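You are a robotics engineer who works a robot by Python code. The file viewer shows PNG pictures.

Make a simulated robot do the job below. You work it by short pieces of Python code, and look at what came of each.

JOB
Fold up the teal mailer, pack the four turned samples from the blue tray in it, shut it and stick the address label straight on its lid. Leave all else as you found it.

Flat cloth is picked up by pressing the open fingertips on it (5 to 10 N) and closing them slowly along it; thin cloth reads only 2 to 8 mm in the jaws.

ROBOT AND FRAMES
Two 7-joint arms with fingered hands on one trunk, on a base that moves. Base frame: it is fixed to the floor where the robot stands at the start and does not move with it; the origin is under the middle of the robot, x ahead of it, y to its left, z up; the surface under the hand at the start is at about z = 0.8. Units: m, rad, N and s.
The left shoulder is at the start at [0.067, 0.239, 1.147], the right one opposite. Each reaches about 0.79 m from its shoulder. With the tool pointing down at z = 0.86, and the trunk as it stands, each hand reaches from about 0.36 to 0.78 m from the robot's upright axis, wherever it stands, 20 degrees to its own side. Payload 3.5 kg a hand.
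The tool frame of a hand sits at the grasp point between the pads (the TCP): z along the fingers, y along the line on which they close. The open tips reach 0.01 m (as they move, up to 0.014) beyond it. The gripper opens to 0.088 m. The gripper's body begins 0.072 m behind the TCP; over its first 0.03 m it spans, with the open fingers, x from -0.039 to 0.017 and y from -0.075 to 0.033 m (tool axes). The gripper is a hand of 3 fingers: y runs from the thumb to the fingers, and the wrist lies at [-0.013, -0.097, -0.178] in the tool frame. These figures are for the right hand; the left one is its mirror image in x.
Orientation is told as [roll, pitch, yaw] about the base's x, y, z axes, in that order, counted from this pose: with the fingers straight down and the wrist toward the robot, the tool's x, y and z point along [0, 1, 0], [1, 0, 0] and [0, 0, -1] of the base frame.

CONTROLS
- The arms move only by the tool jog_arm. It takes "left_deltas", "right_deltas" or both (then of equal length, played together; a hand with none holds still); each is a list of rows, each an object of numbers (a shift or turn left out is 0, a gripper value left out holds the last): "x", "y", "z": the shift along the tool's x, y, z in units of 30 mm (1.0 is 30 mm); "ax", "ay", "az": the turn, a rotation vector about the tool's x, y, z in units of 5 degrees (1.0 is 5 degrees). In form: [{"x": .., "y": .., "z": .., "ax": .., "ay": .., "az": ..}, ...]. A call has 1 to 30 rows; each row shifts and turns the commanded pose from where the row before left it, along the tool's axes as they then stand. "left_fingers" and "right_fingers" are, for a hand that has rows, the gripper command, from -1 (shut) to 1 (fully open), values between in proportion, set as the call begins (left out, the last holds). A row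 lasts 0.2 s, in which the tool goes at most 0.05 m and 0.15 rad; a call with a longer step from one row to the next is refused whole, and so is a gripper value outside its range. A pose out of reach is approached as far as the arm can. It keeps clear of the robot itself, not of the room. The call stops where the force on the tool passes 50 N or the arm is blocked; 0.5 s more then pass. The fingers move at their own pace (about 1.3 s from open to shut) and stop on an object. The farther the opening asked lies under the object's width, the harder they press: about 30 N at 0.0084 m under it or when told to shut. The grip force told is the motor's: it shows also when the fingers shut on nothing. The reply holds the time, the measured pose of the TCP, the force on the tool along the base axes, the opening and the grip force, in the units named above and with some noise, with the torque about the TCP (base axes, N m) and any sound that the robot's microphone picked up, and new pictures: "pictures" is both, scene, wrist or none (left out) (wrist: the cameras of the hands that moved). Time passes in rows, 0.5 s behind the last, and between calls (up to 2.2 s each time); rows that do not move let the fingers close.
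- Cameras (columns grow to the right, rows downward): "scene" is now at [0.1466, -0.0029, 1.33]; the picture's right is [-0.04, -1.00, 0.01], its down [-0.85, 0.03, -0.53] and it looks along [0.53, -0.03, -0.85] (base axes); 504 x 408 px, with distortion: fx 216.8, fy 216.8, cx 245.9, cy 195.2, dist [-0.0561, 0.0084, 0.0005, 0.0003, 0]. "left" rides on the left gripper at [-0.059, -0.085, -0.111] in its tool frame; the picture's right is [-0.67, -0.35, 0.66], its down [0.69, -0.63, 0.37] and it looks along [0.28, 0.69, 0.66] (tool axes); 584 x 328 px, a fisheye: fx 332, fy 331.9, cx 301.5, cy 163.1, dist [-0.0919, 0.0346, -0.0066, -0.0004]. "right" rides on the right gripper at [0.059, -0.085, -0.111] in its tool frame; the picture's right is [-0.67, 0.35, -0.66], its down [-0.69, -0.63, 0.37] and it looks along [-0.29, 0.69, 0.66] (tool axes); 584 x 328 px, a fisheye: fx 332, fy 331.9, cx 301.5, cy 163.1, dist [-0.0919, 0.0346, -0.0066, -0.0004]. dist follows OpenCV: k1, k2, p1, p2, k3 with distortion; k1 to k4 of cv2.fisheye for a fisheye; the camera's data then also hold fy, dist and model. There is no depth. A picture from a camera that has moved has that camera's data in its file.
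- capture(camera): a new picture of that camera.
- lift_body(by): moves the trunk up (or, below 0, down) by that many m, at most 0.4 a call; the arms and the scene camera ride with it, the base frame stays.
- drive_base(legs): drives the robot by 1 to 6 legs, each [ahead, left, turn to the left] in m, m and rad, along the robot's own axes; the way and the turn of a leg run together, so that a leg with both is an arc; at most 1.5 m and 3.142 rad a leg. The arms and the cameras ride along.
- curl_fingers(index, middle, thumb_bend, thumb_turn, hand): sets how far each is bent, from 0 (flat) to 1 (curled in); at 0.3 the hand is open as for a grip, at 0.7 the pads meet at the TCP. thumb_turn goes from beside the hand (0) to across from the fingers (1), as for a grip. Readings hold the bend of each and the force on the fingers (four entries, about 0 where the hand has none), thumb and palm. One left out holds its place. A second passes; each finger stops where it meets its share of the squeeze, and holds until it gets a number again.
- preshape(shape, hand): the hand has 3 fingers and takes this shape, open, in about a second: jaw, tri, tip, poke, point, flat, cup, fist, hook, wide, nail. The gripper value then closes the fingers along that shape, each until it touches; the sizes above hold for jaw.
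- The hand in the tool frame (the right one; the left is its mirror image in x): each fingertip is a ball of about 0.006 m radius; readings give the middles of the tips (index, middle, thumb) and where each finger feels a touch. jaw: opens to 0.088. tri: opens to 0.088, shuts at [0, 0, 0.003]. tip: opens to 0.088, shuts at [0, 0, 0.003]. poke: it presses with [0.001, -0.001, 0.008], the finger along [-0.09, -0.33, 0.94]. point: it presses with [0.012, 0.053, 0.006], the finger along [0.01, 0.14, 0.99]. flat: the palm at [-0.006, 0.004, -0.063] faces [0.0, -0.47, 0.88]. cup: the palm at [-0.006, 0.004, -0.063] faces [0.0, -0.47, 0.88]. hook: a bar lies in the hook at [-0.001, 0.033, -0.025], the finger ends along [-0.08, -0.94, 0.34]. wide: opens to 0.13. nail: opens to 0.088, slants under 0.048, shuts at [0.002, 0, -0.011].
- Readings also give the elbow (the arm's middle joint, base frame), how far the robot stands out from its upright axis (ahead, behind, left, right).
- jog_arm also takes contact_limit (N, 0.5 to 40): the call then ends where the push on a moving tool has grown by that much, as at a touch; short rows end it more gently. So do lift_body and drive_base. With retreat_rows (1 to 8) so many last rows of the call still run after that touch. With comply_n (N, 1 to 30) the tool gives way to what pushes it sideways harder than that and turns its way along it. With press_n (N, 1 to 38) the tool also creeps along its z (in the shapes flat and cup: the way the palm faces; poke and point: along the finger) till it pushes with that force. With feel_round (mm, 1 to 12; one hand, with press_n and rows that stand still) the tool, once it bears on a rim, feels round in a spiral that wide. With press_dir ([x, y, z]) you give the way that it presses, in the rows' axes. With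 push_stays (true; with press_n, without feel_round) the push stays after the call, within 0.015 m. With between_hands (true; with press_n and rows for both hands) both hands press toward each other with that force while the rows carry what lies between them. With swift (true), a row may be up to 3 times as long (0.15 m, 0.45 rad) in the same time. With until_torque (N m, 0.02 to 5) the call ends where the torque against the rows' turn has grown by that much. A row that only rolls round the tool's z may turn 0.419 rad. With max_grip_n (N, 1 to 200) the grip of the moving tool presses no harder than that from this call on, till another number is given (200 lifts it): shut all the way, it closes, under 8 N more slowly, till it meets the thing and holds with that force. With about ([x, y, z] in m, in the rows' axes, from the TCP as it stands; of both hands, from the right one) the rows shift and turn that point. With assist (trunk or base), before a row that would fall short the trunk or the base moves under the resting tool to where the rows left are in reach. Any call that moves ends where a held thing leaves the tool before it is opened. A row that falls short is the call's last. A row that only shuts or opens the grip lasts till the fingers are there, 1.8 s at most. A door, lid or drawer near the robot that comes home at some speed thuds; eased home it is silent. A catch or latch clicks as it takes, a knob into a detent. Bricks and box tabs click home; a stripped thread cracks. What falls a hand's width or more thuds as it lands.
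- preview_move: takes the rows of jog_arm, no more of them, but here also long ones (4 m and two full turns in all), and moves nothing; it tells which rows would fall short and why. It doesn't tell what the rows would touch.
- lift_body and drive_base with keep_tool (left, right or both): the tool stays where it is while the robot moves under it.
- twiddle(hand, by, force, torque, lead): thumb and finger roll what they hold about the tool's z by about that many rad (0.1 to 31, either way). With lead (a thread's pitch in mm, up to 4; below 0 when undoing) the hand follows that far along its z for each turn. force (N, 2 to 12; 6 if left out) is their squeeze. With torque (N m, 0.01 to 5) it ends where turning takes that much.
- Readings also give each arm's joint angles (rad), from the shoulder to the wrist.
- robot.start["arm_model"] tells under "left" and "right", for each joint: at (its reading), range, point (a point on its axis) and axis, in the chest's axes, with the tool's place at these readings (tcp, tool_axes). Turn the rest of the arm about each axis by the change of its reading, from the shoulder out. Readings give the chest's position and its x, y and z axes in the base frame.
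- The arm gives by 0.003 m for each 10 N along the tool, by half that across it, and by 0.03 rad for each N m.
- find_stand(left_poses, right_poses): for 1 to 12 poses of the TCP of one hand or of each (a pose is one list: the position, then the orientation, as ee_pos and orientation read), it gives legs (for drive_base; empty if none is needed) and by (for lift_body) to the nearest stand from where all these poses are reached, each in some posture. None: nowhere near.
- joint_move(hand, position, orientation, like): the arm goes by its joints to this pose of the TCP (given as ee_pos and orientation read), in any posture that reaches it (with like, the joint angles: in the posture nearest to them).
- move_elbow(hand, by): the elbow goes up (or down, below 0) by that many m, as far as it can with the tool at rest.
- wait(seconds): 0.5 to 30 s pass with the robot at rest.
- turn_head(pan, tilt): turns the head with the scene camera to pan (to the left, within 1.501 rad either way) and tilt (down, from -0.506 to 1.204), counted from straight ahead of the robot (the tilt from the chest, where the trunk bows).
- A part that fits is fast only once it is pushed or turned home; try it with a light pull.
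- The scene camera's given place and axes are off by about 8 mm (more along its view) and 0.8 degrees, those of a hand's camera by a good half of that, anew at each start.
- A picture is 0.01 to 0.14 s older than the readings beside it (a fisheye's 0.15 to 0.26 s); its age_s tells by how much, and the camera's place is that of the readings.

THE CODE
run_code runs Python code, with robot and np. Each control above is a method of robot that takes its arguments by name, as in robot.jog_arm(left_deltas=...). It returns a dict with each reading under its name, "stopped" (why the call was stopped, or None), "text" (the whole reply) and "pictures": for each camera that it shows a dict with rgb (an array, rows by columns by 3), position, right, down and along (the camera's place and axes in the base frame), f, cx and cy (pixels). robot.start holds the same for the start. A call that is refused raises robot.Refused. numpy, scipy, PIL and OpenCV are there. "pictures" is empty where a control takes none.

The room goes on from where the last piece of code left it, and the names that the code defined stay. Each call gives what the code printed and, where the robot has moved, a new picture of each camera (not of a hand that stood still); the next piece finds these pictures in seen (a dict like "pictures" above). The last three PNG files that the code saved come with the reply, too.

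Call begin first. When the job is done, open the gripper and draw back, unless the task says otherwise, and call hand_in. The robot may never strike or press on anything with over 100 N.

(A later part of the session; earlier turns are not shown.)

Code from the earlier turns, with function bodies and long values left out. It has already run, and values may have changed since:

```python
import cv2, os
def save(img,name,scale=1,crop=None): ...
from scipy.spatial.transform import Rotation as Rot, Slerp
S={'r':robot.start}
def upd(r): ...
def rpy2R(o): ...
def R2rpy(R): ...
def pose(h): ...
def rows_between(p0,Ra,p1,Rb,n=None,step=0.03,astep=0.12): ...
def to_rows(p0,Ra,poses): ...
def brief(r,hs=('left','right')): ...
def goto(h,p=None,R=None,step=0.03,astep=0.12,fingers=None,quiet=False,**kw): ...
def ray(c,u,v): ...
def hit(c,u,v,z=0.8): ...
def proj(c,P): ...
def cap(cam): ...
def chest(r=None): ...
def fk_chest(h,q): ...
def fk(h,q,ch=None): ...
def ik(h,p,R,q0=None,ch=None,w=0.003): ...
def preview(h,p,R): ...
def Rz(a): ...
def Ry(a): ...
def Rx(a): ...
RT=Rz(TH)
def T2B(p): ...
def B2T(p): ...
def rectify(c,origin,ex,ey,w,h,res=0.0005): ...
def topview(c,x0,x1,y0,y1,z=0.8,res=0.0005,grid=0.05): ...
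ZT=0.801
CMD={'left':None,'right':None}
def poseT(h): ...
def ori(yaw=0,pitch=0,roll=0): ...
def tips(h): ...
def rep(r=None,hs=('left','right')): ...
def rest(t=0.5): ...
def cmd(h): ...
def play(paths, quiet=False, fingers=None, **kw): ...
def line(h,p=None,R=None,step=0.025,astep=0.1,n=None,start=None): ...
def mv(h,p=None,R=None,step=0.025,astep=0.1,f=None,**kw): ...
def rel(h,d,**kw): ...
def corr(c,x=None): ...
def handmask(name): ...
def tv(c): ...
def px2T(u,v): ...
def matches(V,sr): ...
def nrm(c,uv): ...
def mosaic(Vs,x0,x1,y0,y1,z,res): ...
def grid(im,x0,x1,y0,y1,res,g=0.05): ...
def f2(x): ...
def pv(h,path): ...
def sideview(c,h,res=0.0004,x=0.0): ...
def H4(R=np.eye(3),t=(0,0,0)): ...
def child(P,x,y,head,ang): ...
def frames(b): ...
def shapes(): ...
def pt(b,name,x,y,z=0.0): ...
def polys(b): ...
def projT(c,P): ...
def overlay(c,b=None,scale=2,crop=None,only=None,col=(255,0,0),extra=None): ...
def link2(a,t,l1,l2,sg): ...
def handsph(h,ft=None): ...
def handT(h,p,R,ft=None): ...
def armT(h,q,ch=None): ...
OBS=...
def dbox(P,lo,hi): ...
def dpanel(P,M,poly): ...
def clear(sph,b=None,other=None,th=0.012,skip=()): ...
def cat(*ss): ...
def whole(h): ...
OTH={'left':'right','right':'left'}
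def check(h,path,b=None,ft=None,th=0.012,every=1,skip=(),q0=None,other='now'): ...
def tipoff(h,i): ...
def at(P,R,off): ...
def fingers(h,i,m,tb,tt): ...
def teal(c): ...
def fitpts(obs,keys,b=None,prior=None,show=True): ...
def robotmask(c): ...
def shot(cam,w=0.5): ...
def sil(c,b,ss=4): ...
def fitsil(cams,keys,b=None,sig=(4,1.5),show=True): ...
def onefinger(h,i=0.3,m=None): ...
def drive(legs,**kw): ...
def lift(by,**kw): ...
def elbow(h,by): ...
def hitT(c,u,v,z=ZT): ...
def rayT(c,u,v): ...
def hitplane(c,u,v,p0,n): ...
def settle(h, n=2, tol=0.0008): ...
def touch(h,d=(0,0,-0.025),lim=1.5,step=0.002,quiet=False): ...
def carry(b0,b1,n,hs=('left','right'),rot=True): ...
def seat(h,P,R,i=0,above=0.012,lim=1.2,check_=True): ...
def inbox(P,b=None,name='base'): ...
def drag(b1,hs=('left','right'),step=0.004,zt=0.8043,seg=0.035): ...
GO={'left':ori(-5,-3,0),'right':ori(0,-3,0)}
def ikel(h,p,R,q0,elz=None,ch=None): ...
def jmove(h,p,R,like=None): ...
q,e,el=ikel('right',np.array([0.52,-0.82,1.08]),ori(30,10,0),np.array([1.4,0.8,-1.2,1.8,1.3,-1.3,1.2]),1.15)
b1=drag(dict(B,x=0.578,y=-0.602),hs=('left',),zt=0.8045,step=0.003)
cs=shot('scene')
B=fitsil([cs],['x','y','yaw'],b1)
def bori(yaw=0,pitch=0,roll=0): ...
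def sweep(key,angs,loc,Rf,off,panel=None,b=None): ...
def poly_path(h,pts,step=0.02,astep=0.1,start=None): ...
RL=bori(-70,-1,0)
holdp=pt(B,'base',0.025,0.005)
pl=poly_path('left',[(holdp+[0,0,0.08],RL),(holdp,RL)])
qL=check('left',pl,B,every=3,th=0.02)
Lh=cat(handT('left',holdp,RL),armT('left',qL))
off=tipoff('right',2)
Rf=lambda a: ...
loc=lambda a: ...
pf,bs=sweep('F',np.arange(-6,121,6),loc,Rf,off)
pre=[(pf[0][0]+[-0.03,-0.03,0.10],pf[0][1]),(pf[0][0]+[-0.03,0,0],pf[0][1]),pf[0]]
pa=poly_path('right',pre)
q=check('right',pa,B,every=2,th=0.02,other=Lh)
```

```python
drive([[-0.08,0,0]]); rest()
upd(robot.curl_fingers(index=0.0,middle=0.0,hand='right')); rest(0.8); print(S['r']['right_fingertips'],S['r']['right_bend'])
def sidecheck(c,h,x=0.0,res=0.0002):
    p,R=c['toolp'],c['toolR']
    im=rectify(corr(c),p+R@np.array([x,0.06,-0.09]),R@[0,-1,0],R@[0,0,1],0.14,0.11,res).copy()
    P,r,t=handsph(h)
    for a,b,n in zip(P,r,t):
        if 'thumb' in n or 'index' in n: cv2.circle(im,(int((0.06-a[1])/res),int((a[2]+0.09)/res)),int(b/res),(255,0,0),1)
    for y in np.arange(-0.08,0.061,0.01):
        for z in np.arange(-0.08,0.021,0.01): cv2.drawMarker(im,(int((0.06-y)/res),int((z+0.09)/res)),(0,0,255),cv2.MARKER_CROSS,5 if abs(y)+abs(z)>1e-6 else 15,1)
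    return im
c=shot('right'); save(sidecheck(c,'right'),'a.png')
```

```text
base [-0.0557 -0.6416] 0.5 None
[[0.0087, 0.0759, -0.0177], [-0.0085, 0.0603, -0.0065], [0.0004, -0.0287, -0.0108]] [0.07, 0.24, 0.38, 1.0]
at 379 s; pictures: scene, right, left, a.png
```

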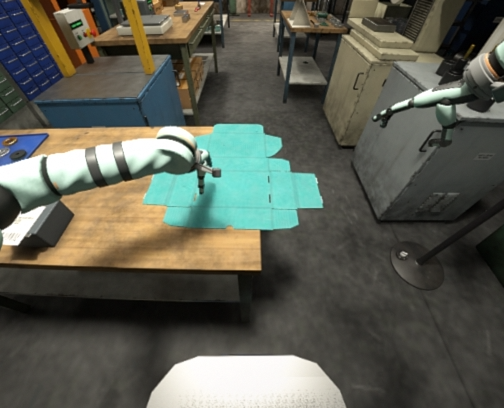

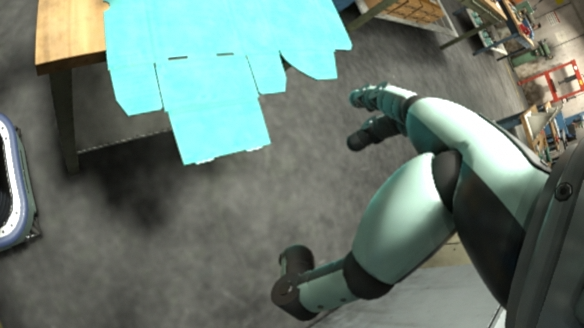

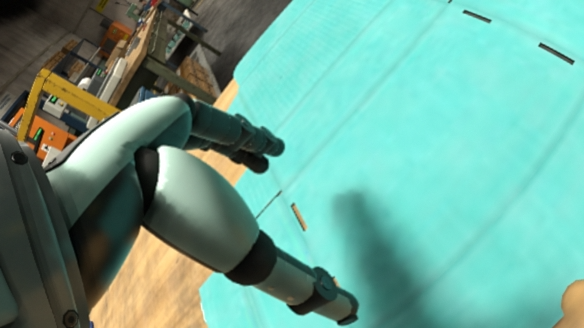

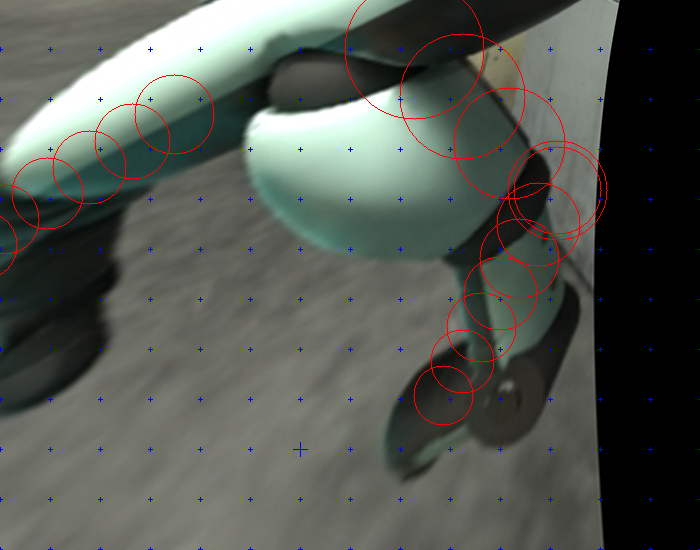

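```python
upd(robot.curl_fingers(index=0.0,middle=0.0,hand='right')); rest(0.5); print(S['r']['right_fingertips'],S['r']['right_bend'])
_hs=handsph
def handsph(h,ft=None):
    P,r,t=_hs(h,ft); f=np.array(S['r'][h+'_fingertips'] if ft is None else ft,float)
    if abs(f[2][0])<0.01 and -0.016<f[2][2]<-0.006 and -0.04<f[2][1]<-0.015:
        i1=[i for i,n in enumerate(t) if n=='thumb1']; i2=[i for i,n in enumerate(t) if n=='thumb2']
        m=np.array([0,-0.04,-0.045]); ip=np.array([0,f[2][1]-0.016,-0.017]); P=P.copy(); r=r.copy()
        P[i1]=np.linspace(P[i1[0]],m,len(i1)); P[i2[:4]]=np.linspace(m,ip,4); P[i2[4:]]=np.linspace(ip,f[2],4)[1:]; r[i2]=[.009,.008,.007,.008,.007,.007,.0065]
    return P,r,t
pl=poly_path('left',[(holdp+[0,0,0.08],RL),(holdp+[0,0,0.008],RL)])
qL=check('left',pl,B,every=3,th=0.02)
play({'left':pl+pl[-1:]}); touch('left',(0,0,-0.02),2.0)
p,R=cmd('left'); r=play({'left':[(p,R)]*5},press_n=7,push_stays=True)
off=tipoff('right',2)
Rf=lambda a: bori(10,np.interp(a,[0,40,120],[-14,-14,-5]),0)
loc=lambda a:(np.interp(a,[0,45],[0.067,0.060]),0.102,-0.0075)
pf,bs=sweep('F',np.arange(-5,121,5),loc,Rf,off)
pre=[(pf[0][0]+[-0.025,-0.02,0.10],pf[0][1]),(pf[0][0]+[-0.025,0,0],pf[0][1]),pf[0]]
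pa=poly_path('right',pre)
q=check('right',pa,B,every=2,th=0.02)
check('right',pf,bs,th=0.02,q0=q)
```

```text
[[0.0105, 0.0813, -0.0203], [-0.0096, 0.0894, -0.0162], [0.0004, -0.0287, -0.0108]] [0.0, 0.0, 0.38, 1.0]
left ikerr 0.0001 q [ 1.39  0.32 -0.87  0.53  1.98 -1.24 -0.68] {'table': (12, 'middle2', 15), 'base': (10, 'middle2', 15)}
t=384.9 stop=None
 left: p=[ 0.6043 -0.5958  0.8196] ypr=[-71.8  -1.   -0.4] F=[-0.  -0.5  0.6] ff=[0.1, 0.0, 0.0, 0.0, 0.0, 0.1] open=0.0874 g=0.0
t=386.9 stop=stopped in row 8 (left hand): the force on the tool changed by as much as was asked; the commanded pose now lies on the row's line, as far along as the tool got
 left: p=[ 0.6038 -0.5975  0.8127] ypr=[-72.   -1.1  -0.4] F=[0.2 0.4 0.8] ff=[0.0, 0.4, 0.1, 0.0, 0.4, 0.0] open=0.0872 g=0.1
  !left_touch: [-, [0.0099, 0.0518, 0.0093], [0.0002, -0.0504, 0.0064]]
t=388.3 stop=None
 left: p=[ 0.6038 -0.5974  0.8126] ypr=[-71.7  -1.5   0. ] F=[-0.5  1.6  7.9] ff=[0.1, 6.3, 0.1, 0.1, 0.8, 0.0] open=0.088 g=0.1
  !left_touch: [-, [0.0082, 0.0518, 0.01], [-0.0004, -0.0504, 0.0071]]
right ikerr 0.0 q [ 0.92  0.64 -1.11  1.89  0.53 -1.53  1.75] {'table': (11, 'thumb2', 22), 'F': (4, 'thumb2', 23), 'FR': (10, 'thumb2', 23), 'base': (13, 'middle2', 22)}
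right ikerr 0.0 q [ 1.17  0.6  -0.98  1.57  0.96 -1.48  1.46] {'table': (11, 'thumb2', 0), 'base': (13, 'middle2', 0), 'F': (-2, 'thumb2', 0), 'FR': (7, 'thumb2', 0)}
at 388 s; pictures: scene, left
```

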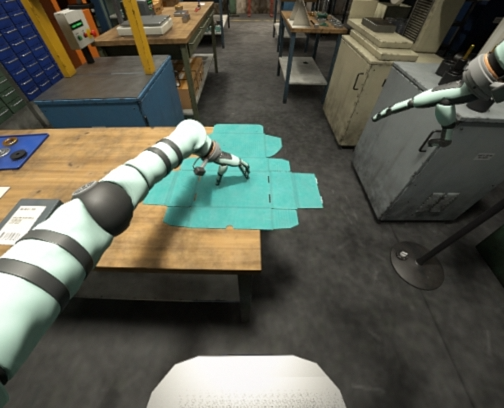

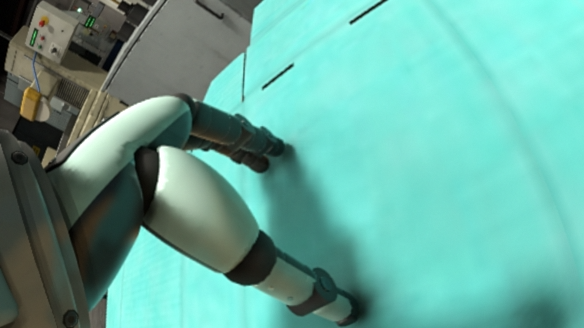

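```python
print(clear(whole('left'),th=0.05))
play({'right':pa[:-2]+pa[-3:-2]*2},quiet=True); print(inbox(tips('right')[2],name='F'))
play({'right':pa[-2:]+pa[-1:]},quiet=True); print(inbox(tips('right')[2],name='F'))
c0=shot('right')
for i in (0,5):
    r=play({'right':pf[i+1:i+6]+[pf[i+5]]*2})
cr=shot('right'); cs=shot('scene',0)
b=fitsil([cs,cr],['x','y','yaw','F'],dict(B,F=45))
save(np.vstack([overlay(c0,B,scale=2),overlay(cr,b,scale=2)]),'a.png'); save(overlay(cs,b,scale=4,crop=(120,110,360,280)),'b.png')
```

```text
{'table': (3, 'middle2')}
[ 0.0896  0.1025 -0.0144]
[ 0.065   0.1025 -0.0123]
t=397.3 stop=None
 right: p=[ 0.4668 -0.6946  0.8129] ypr=[  8.3 -14.    0. ] F=[-2.  -0.4 -3. ] ff=[0.0, 0.0, 0.1, 0.1, 3.0, 0.0] open=0.0961 g=1.7
  !left_touch: [-, [0.0063, 0.0514, 0.0096], [-0.0042, -0.0528, 0.0067]]
  !right_touch: [-, -, [-0.0003, -0.03, -0.0156]]
t=399.3 stop=None
 right: p=[ 0.4815 -0.6947  0.835 ] ypr=[  8.5 -13.6   0.1] F=[-1.8 -1.8 -2.1] ff=[0.0, 0.0, 0.0, 0.0, 4.9, 0.1] open=0.0969 g=2.8
  !left_touch: [-, -, [-0.0022, -0.0529, 0.0058]]
  !right_touch: [-, -, [-0.001, -0.0289, -0.0148]]
{'x': 0.5763, 'y': -0.6138, 'yaw': 1.8, 'F': 38.3} err 248.8
at 400 s; pictures: scene, right, left, a.png, b.png
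```

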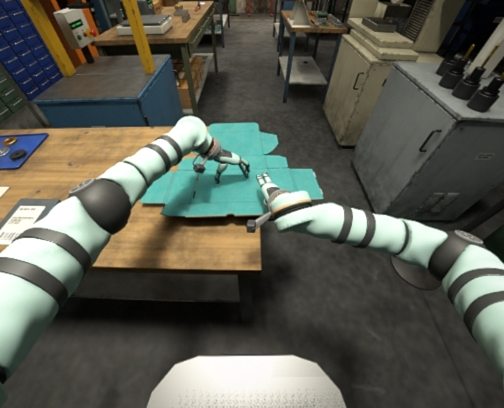

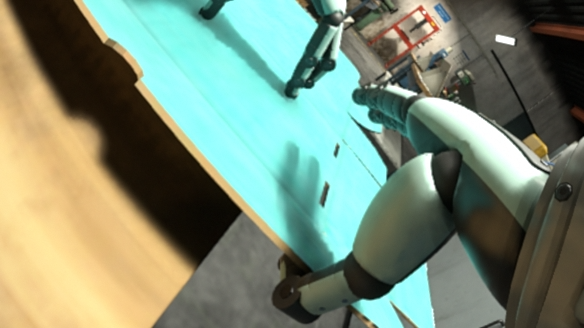

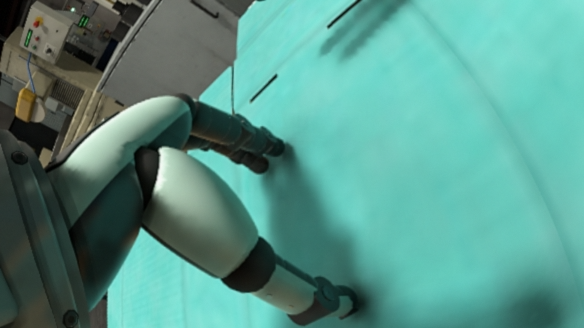

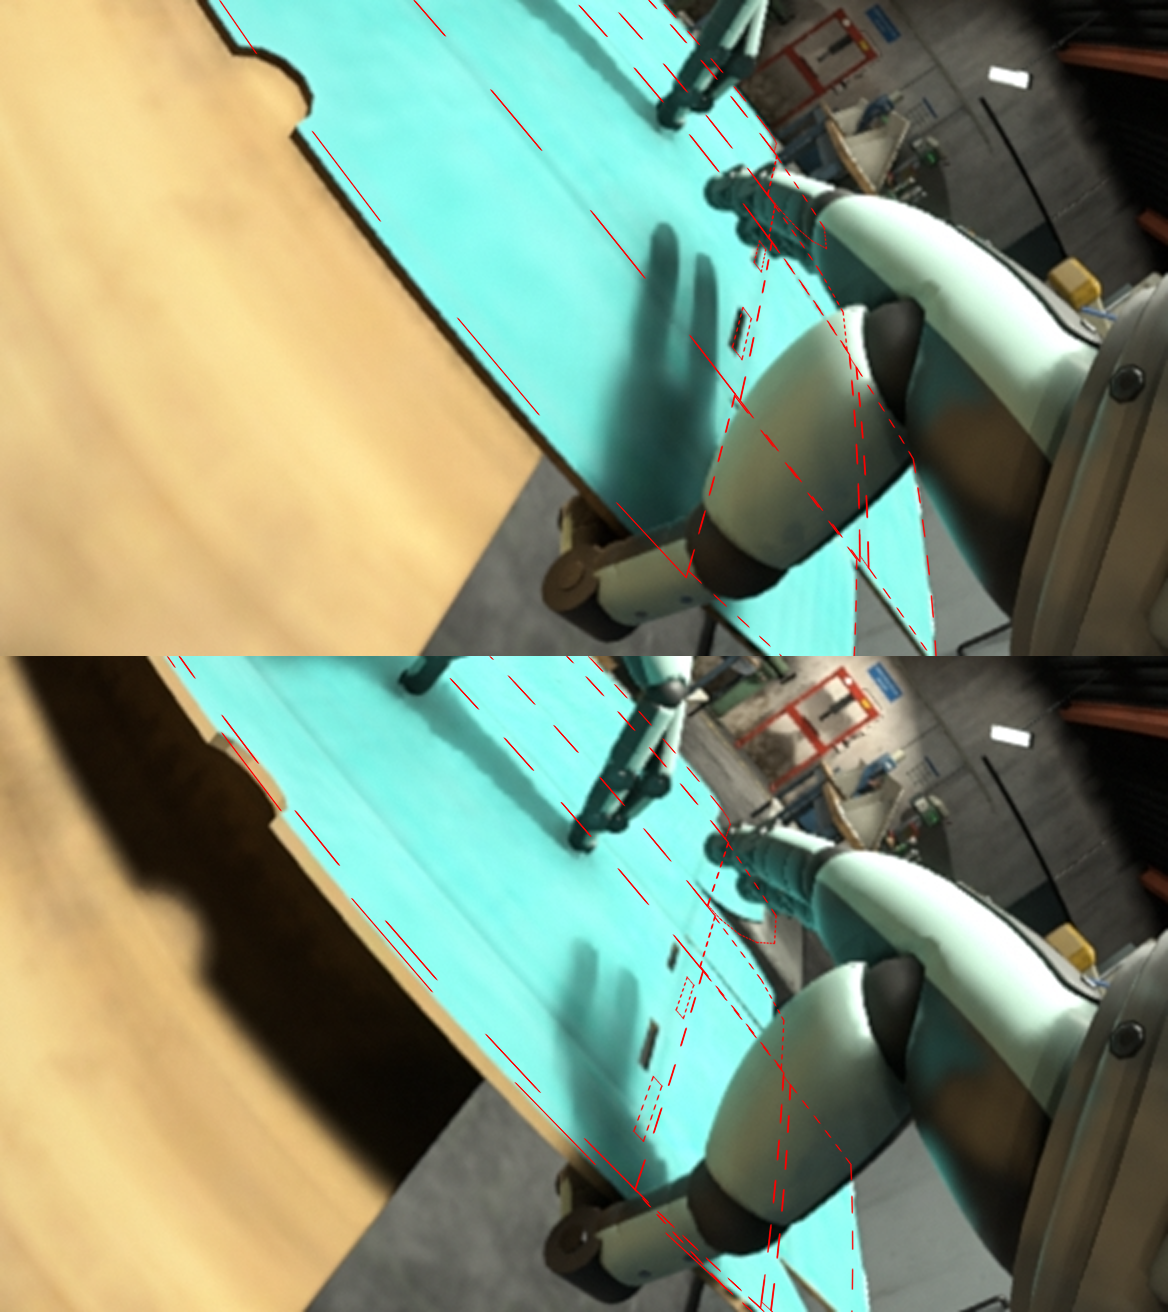

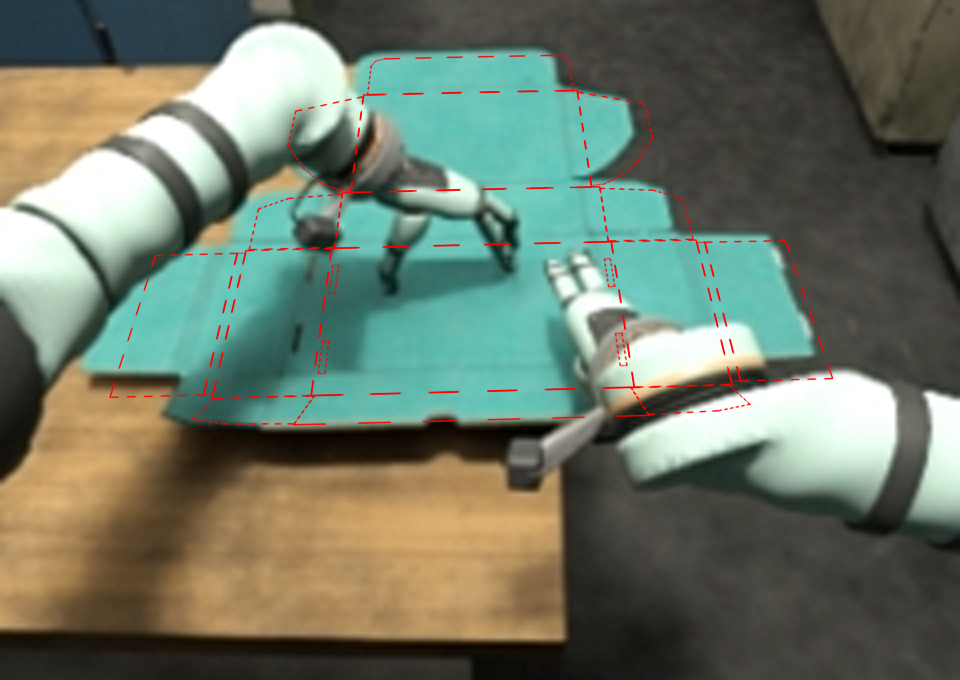

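```python
b=fitsil([cs,cr],['x','y','z','yaw','pitch','roll','F','K'],dict(B,F=20,z=0.815,pitch=10,K=10,yaw=2))
for i in (7,4,1):
    r=play({'right':line('right',*pf[i],step=0.004)+[pf[i]]*2})
mv('right',pf[0][0]+[-0.005,0,0],step=0.004,quiet=True); rel('right',[-0.03,0,0],step=0.01,quiet=True)
CMD['left']=None; rest(); rel('left',[0,0,0.05],step=0.01,quiet=True); rel('right',[-0.0,-0.02,0.1],quiet=True)
cr=shot('right'); cs=shot('scene',0); cl=shot('left',0)
B=fitsil([cs,cr],['x','y','yaw','F'],dict(B,F=5,yaw=2))
save(overlay(cr,B,scale=2),'a.png'); save(overlay(cs,B,scale=4,crop=(120,110,360,280)),'b.png')
```

```text
{'x': 0.5853, 'y': -0.5981, 'z': 0.8143, 'yaw': 1.5, 'pitch': 3.5, 'roll': 0.3, 'F': 19.5, 'K': 2.0} err 76.8
t=403.5 stop=None
 right: p=[ 0.4719 -0.6954  0.8239] ypr=[  8.5 -14.2   0. ] F=[ 0.3 -0.2 -2. ] ff=[0.1, 0.0, 0.0, 0.0, 2.2, 0.0] open=0.0959 g=1.4
  !left_touch: [-, -, [-0.0056, -0.0524, 0.0055]]
  !right_touch: [-, -, [-0.0003, -0.0255, -0.0161]]
t=405.4 stop=None
 right: p=[ 0.4664 -0.6939  0.8079] ypr=[  8.5 -14.2   0. ] F=[-0.5  0.4 -1.4] ff=[0.0, 0.1, 0.0, 0.1, 1.7, 0.1] open=0.0956 g=0.6
  !left_touch: [-, [0.0069, 0.0523, 0.0093], [-0.0028, -0.051, 0.0075]]
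  !right_touch: [-, -, [0.0002, -0.0271, -0.0155]]
t=407.3 stop=None
 right: p=[ 0.4627 -0.6931  0.7909] ypr=[  8.5 -14.   -0.1] F=[-0.1  0.1  0.6] ff=[0.0, 0.0, 0.1, 0.1, 0.0, 0.1] open=0.0955 g=0.1
  !left_touch: [-, [0.0082, 0.0537, 0.0088], [-0.0006, -0.0504, 0.0072]]
{'x': 0.5821, 'y': -0.5988, 'yaw': 1.2, 'F': 6.9} err 96.9
at 414 s; pictures: scene, right, left, a.png, b.png
```

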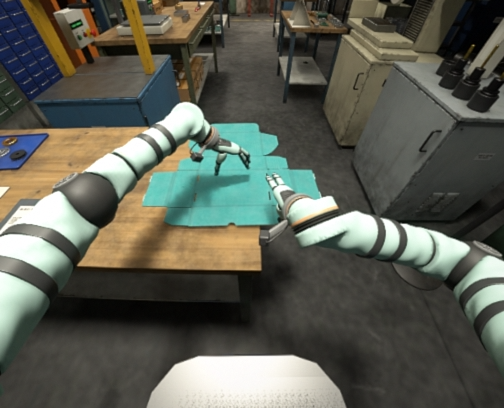

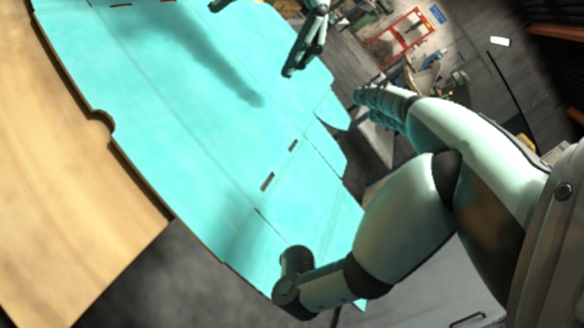

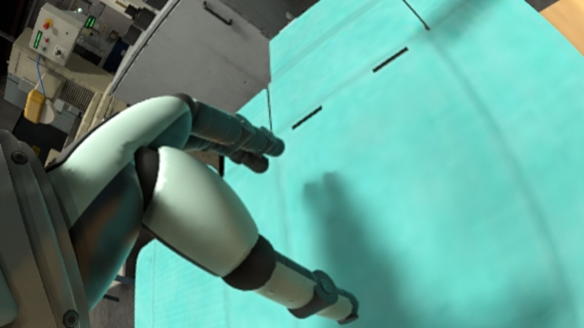

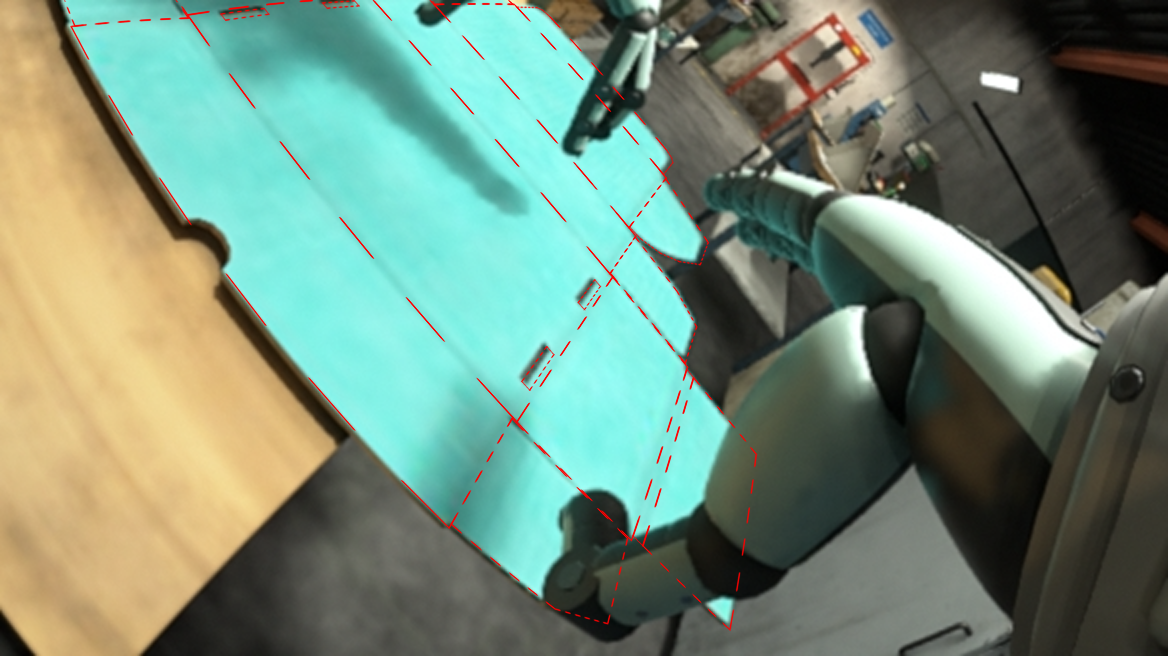

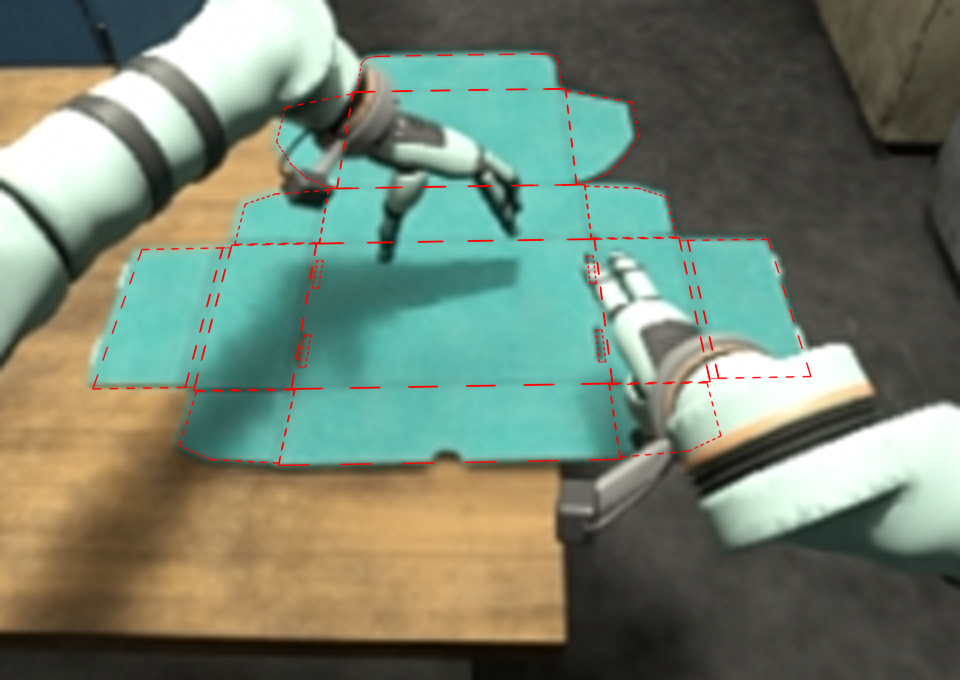

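```python
TK=0.0014
def sil(c,b,ss=4):
    m=np.zeros((c['rgb'].shape[0]*ss//2,c['rgb'].shape[1]*ss//2),np.uint8); cc=corr(c); fr=frames(b); o=B2T(cc['position'])
    for k,P in polys(b).items():
        n=fr[k][:3,2]; P=P+n*TK*np.sign((o-P[0])@n)
        Q=(P[:,None]+(np.roll(P,-1,0)-P)[:,None]*np.linspace(0,1,6,endpoint=False)[None,:,None]).reshape(-1,3)
        d=Q@RT.T-cc['position']
        if ((d@cc['along'])/np.linalg.norm(d,axis=1)).min()<(0.25 if c['name']=='scene' else -0.3): continue
        cv2.fillPoly(m,[(((proj(cc,Q@RT.T)+0.5)*ss/2-0.5)*16).astype(np.int32)],255,cv2.LINE_8,4)
    m=cv2.morphologyEx(m,cv2.MORPH_CLOSE,np.ones((3,3),np.uint8))
    return cv2.resize(m,c['rgb'].shape[1::-1],interpolation=cv2.INTER_AREA).astype(np.float32)/255
B['z']=ZT+TK
B=fitsil([cs,cr,cl],['x','y','yaw','F'],B,sig=(2,))
drive([[0.05,0.02,0]]); rest()
def pin(h,X,Y,R,F=9,above=0.05,chk=True):
    P=pt(B,'base',X,Y); P[2]=ZT+0.003+0.009+0.007
    pl=poly_path(h,[(P+[0,0,above],R),(P,R)])
    if chk: check(h,pl,B,every=3,th=0.02)
    play({h:pl+pl[-1:]},quiet=True); touch(h,(0,0,-0.02),2.0); press(h,F)
def press(h,F):
    for i in range(4):
        f=sum(S['r'][h+'_finger forces'][:5])
        if abs(f-F)<1.5: break
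        play({h:line(h,cmd(h)[0]-[0,0,np.clip((F-f)*0.0003,-0.003,0.003)],n=2)*1+[(cmd(h)[0]-[0,0,np.clip((F-f)*0.0003,-0.003,0.003)],cmd(h)[1])]},quiet=True)
    rep(hs=(h,))
RL=Ry(np.radians(8))@bori(-88,-1.3,0)
pin('left',-0.035,-0.005,RL)
print(inbox(tips('left')))
```

```text
{'x': 0.5812, 'y': -0.5974, 'yaw': 1.1, 'F': 6.5} err 104.0
base [-0.009  -0.6184] 0.7 None
left ikerr 0.0 q [ 1.26  0.48 -0.97  1.07  2.11 -1.38 -0.47] {'table': (9, 'middle2', 8), 'base': (7, 'middle2', 8)}
t=423.4 stop=stopped in row 6 (left hand): the force on the tool changed by as much as was asked; the commanded pose now lies on the row's line, as far along as the tool got
 left: p=[ 0.5467 -0.6029  0.8137] ypr=[-86.7  -1.   -8. ] F=[0.4 0.5 0.1] ff=[0.1, 0.4, 0.0, 0.1, 0.0, 0.0] open=0.082 g=0.0
  !left_touch: [-, [0.0126, 0.0532, 0.009], -]
t=425.8 stop=None
 left: p=[ 0.5471 -0.6042  0.8122] ypr=[-86.6  -1.5  -7.8] F=[0.5 1.2 7.7] ff=[0.0, 8.0, 0.0, 0.0, 0.2, 0.1] open=0.0813 g=0.1
  !left_touch: [-, [0.0128, 0.0519, 0.0096], -]
[[-0.0382 -0.056   0.0097]
 [-0.0239 -0.0562  0.0067]
 [-0.0381  0.0437  0.0075]]
at 426 s; pictures: scene, right, left
```

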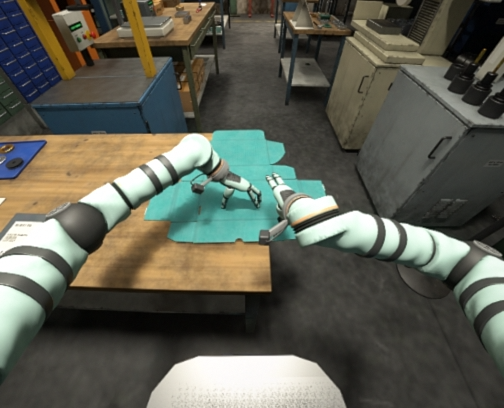

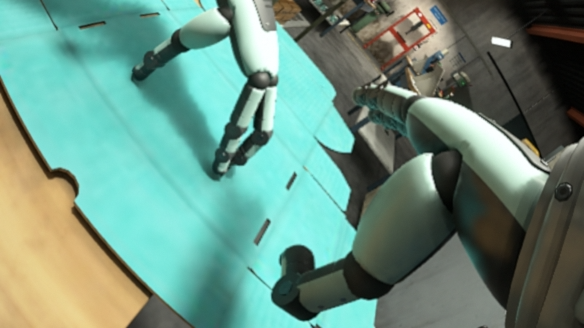

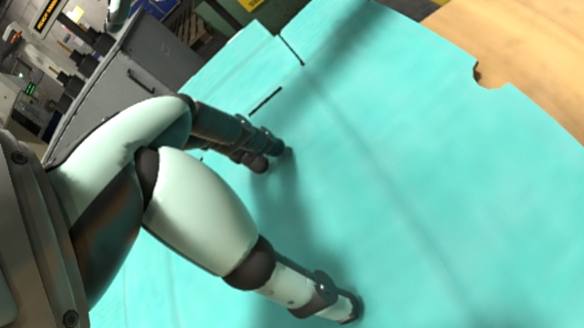

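```python
def tilt_about(h,i,deg,axis=0,n=2):
    p,R=cmd(h); o=tipoff(h,i); P=p+R@o; v=np.zeros(3); v[axis]=np.radians(deg); R2=R@Rot.from_rotvec(v).as_matrix()
    return play({h:line(h,*at(P,R2,o),n=n)+[at(P,R2,o)]},quiet=True)
p,R=cmd('left'); o=tipoff('left',2)
sg=1 if (R@Rot.from_rotvec([0.01,0,0]).as_matrix()@(o-tipoff('left',1)))[2]<(R@(o-tipoff('left',1)))[2] else -1
print(sg); tilt_about('left',1,1.5*sg); rep(hs=('left',))
off=tipoff('right',2)
Rf=lambda a: bori(10,np.interp(a,[0,40,120],[-14,-14,-5]),0)
loc=lambda a:(np.interp(a,[0,45],[0.069,0.063]),0.103,-0.008)
pf,bs=sweep('F',np.arange(-5,61,5),loc,Rf,off)
pre=[(pf[0][0]+[-0.025,0,0.08],pf[0][1]),(pf[0][0]+[-0.025,0,0],pf[0][1]),pf[0]]
pa=poly_path('right',pre)
q=check('right',pa,B,every=2,th=0.015)
check('right',pf,bs,th=0.015,q0=q)
play({'right':pa[:-1]+pa[-2:-1]},quiet=True); play({'right':pa[-1:]*2},quiet=True)
def log(h): 
    r=S['r']; print('  F',B2T(r[h+'_contact_force']).round(1),'ff',r[h+'_finger forces'][:5],'| other',r[OTH[h]+'_finger forces'][:5],r['stopped'] or '',[l for l in r['text'].split('\n') if 'sound' in l or 'heard' in l or 'click' in l])
for i in (4,7,10,13):
    r=play({'right':pf[i-2:i+1]+[pf[i]]*2},quiet=True); print(bs[i]['F'],end=''); log('right')
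cr=shot('right'); cs=shot('scene',0); cl=shot('left',0)
b=fitsil([cs,cr,cl],['x','y','yaw','F'],dict(B,F=55))
save(overlay(cr,b,scale=2),'a.png'); save(overlay(cs,b,scale=4,crop=(120,110,360,280)),'b.png')
```

```text
-1
t=428.8 stop=None
 left: p=[ 0.5475 -0.6032  0.8113] ypr=[-86.3  -2.5  -7.8] F=[-0.2  1.7  8.8] ff=[0.0, 7.2, 0.0, 0.1, 2.1, 0.0] open=0.0879 g=0.1
  !left_touch: [-, [0.0117, 0.051, 0.0086], [0.0008, -0.0508, 0.0062]]
right ikerr 0.0 q [ 0.82  0.75 -1.12  2.08  0.49 -1.54  1.76] {'base': (11, 'middle2', 6), 'F': (6, 'thumb1', 8), 'FR': (10, 'thumb1', 8), 'other': (10, 'index2/index2', 8)}
right ikerr 0.0 q [ 0.96  0.77 -1.01  2.09  0.78 -1.64  1.71] {'base': (11, 'middle2', 0), 'F': (0, 'thumb2', 0), 'FR': (7, 'thumb2', 0), 'other': (10, 'index2/index2', 0)}
15.0  F [-1.5  0.1 -2.3] ff [0.0, 0.0, 0.1, 0.0, 2.4] | other [0.0, 4.5, 0.0, 0.1, 5.6]  []
30.0  F [-2.  -0.6 -3.2] ff [0.1, 0.0, 0.0, 0.1, 4.4] | other [0.0, 3.1, 0.1, 0.1, 7.7]  []
45.0  F [-3.3 -1.6 -3.2] ff [0.0, 0.0, 0.0, 0.1, 4.6] | other [0.0, 4.5, 0.0, 0.1, 6.1]  []
60.0  F [-3.8 -1.1 -2.6] ff [0.0, 0.0, 0.1, 0.0, 4.5] | other [0.1, 3.9, 0.1, 0.0, 6.6]  []
{'x': 0.5893, 'y': -0.5985, 'yaw': 2.8, 'F': 42.9} err 2211.3
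at 438 s; pictures: scene, right, left, a.png, b.png
```

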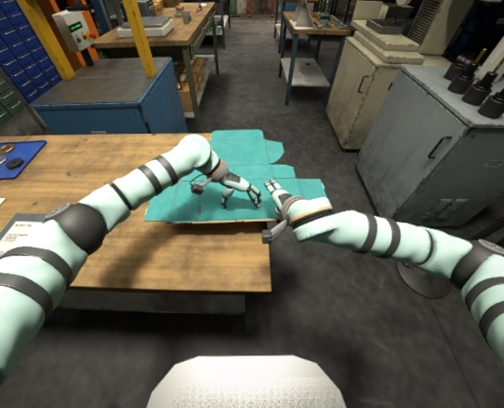

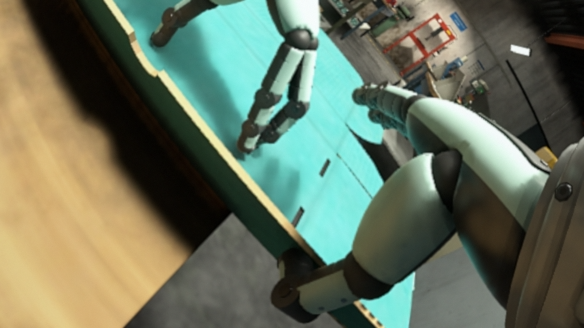

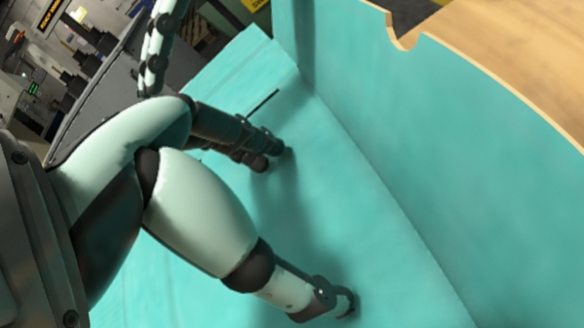

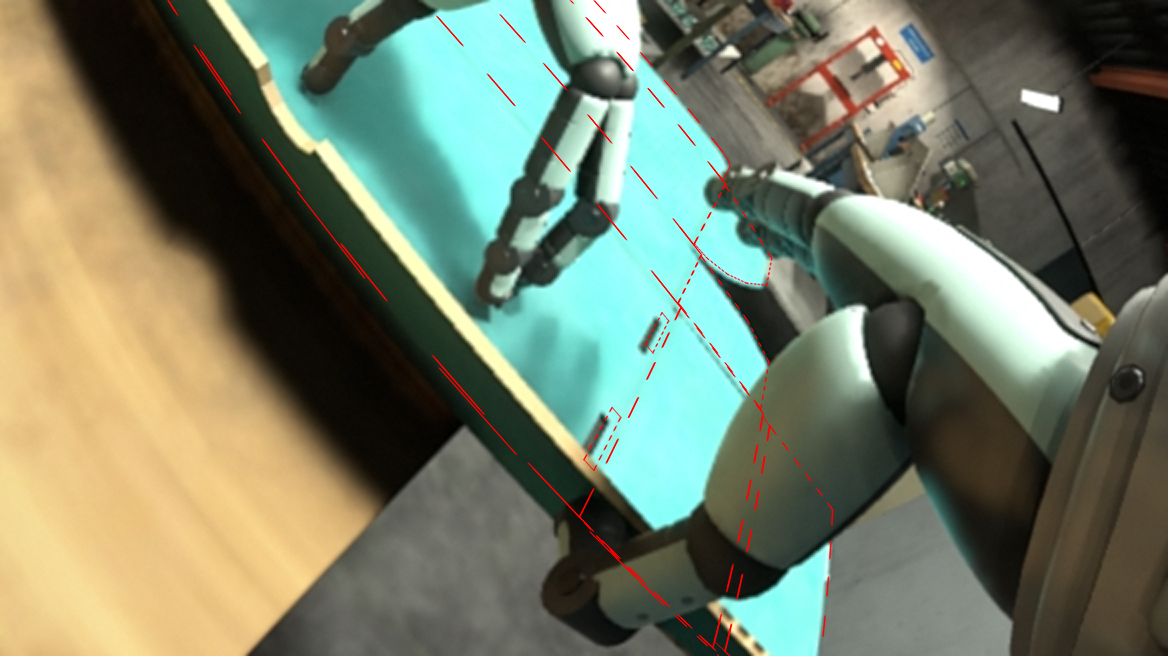

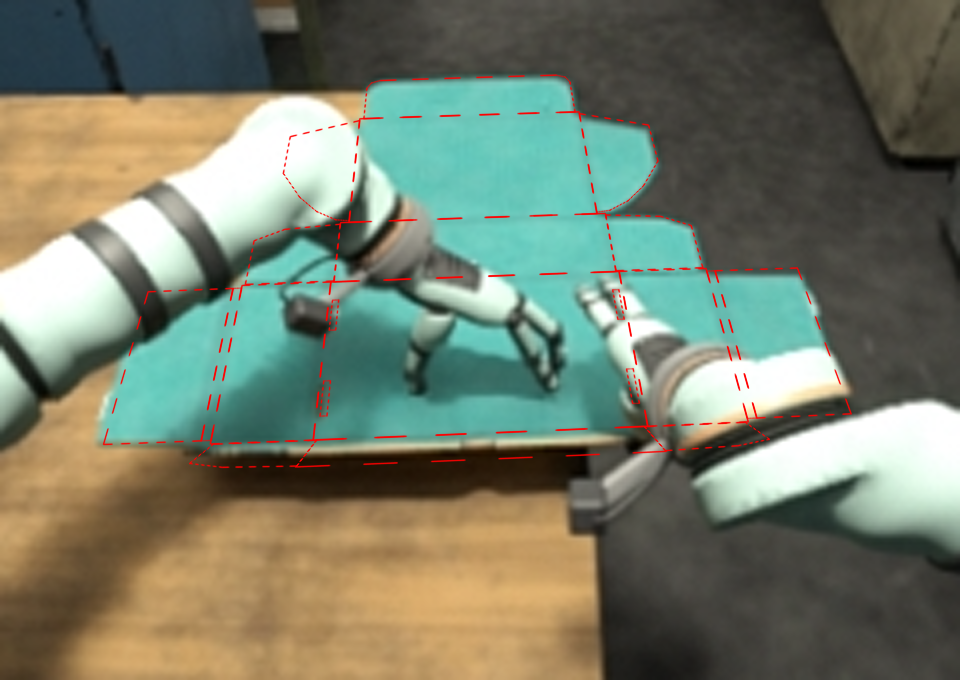

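```python
for i in (12,11,10,9,8,7,6):
    r=play({'right':[pf[i]]*3},quiet=True); print(bs[i]['F'],end=''); log('right')
rel('right',[-0.02,0,0],step=0.01,quiet=True); rel('right',[-0.02,-0.02,0.06],step=0.02,quiet=True)
cr=shot('right'); cs=shot('scene',0); cl=shot('left',0)
b=dict(B,F=38,x=0.584,yaw=2.5)
save(overlay(cr,b,scale=2),'a.png'); save(overlay(cs,b,scale=4,crop=(120,110,360,280)),'b.png')
```

```text
55.0  F [-1.3 -1.4 -1.8] ff [0.0, 0.0, 0.0, 0.0, 2.1] | other [0.0, 4.8, 0.0, 0.1, 5.4]  []
50.0  F [-1.2 -0.6 -1.3] ff [0.1, 0.0, 0.0, 0.0, 1.5] | other [0.0, 4.3, 0.0, 0.1, 6.5]  []
45.0  F [-0.2 -0.9 -0.5] ff [0.0, 0.1, 0.0, 0.0, 0.8] | other [0.0, 3.6, 0.0, 0.1, 7.1]  []
40.0  F [ 0.2 -0.1 -0.9] ff [0.0, 0.0, 0.0, 0.0, 0.4] | other [0.1, 2.5, 0.1, 0.0, 7.5]  []
35.0  F [-0.   0.2 -0.4] ff [0.0, 0.2, 0.1, 0.1, 0.1] | other [0.1, 4.0, 0.1, 0.1, 6.5]  []
30.0  F [ 0.2 -0.3  0. ] ff [0.0, 0.1, 0.0, 0.0, 0.0] | other [0.1, 2.9, 0.1, 0.0, 7.4]  []
25.0  F [ 0.1 -0.2  0.8] ff [0.0, 0.1, 0.0, 0.1, 0.1] | other [0.0, 3.8, 0.0, 0.0, 6.4]  []
at 448 s; pictures: scene, right, a.png, b.png
```

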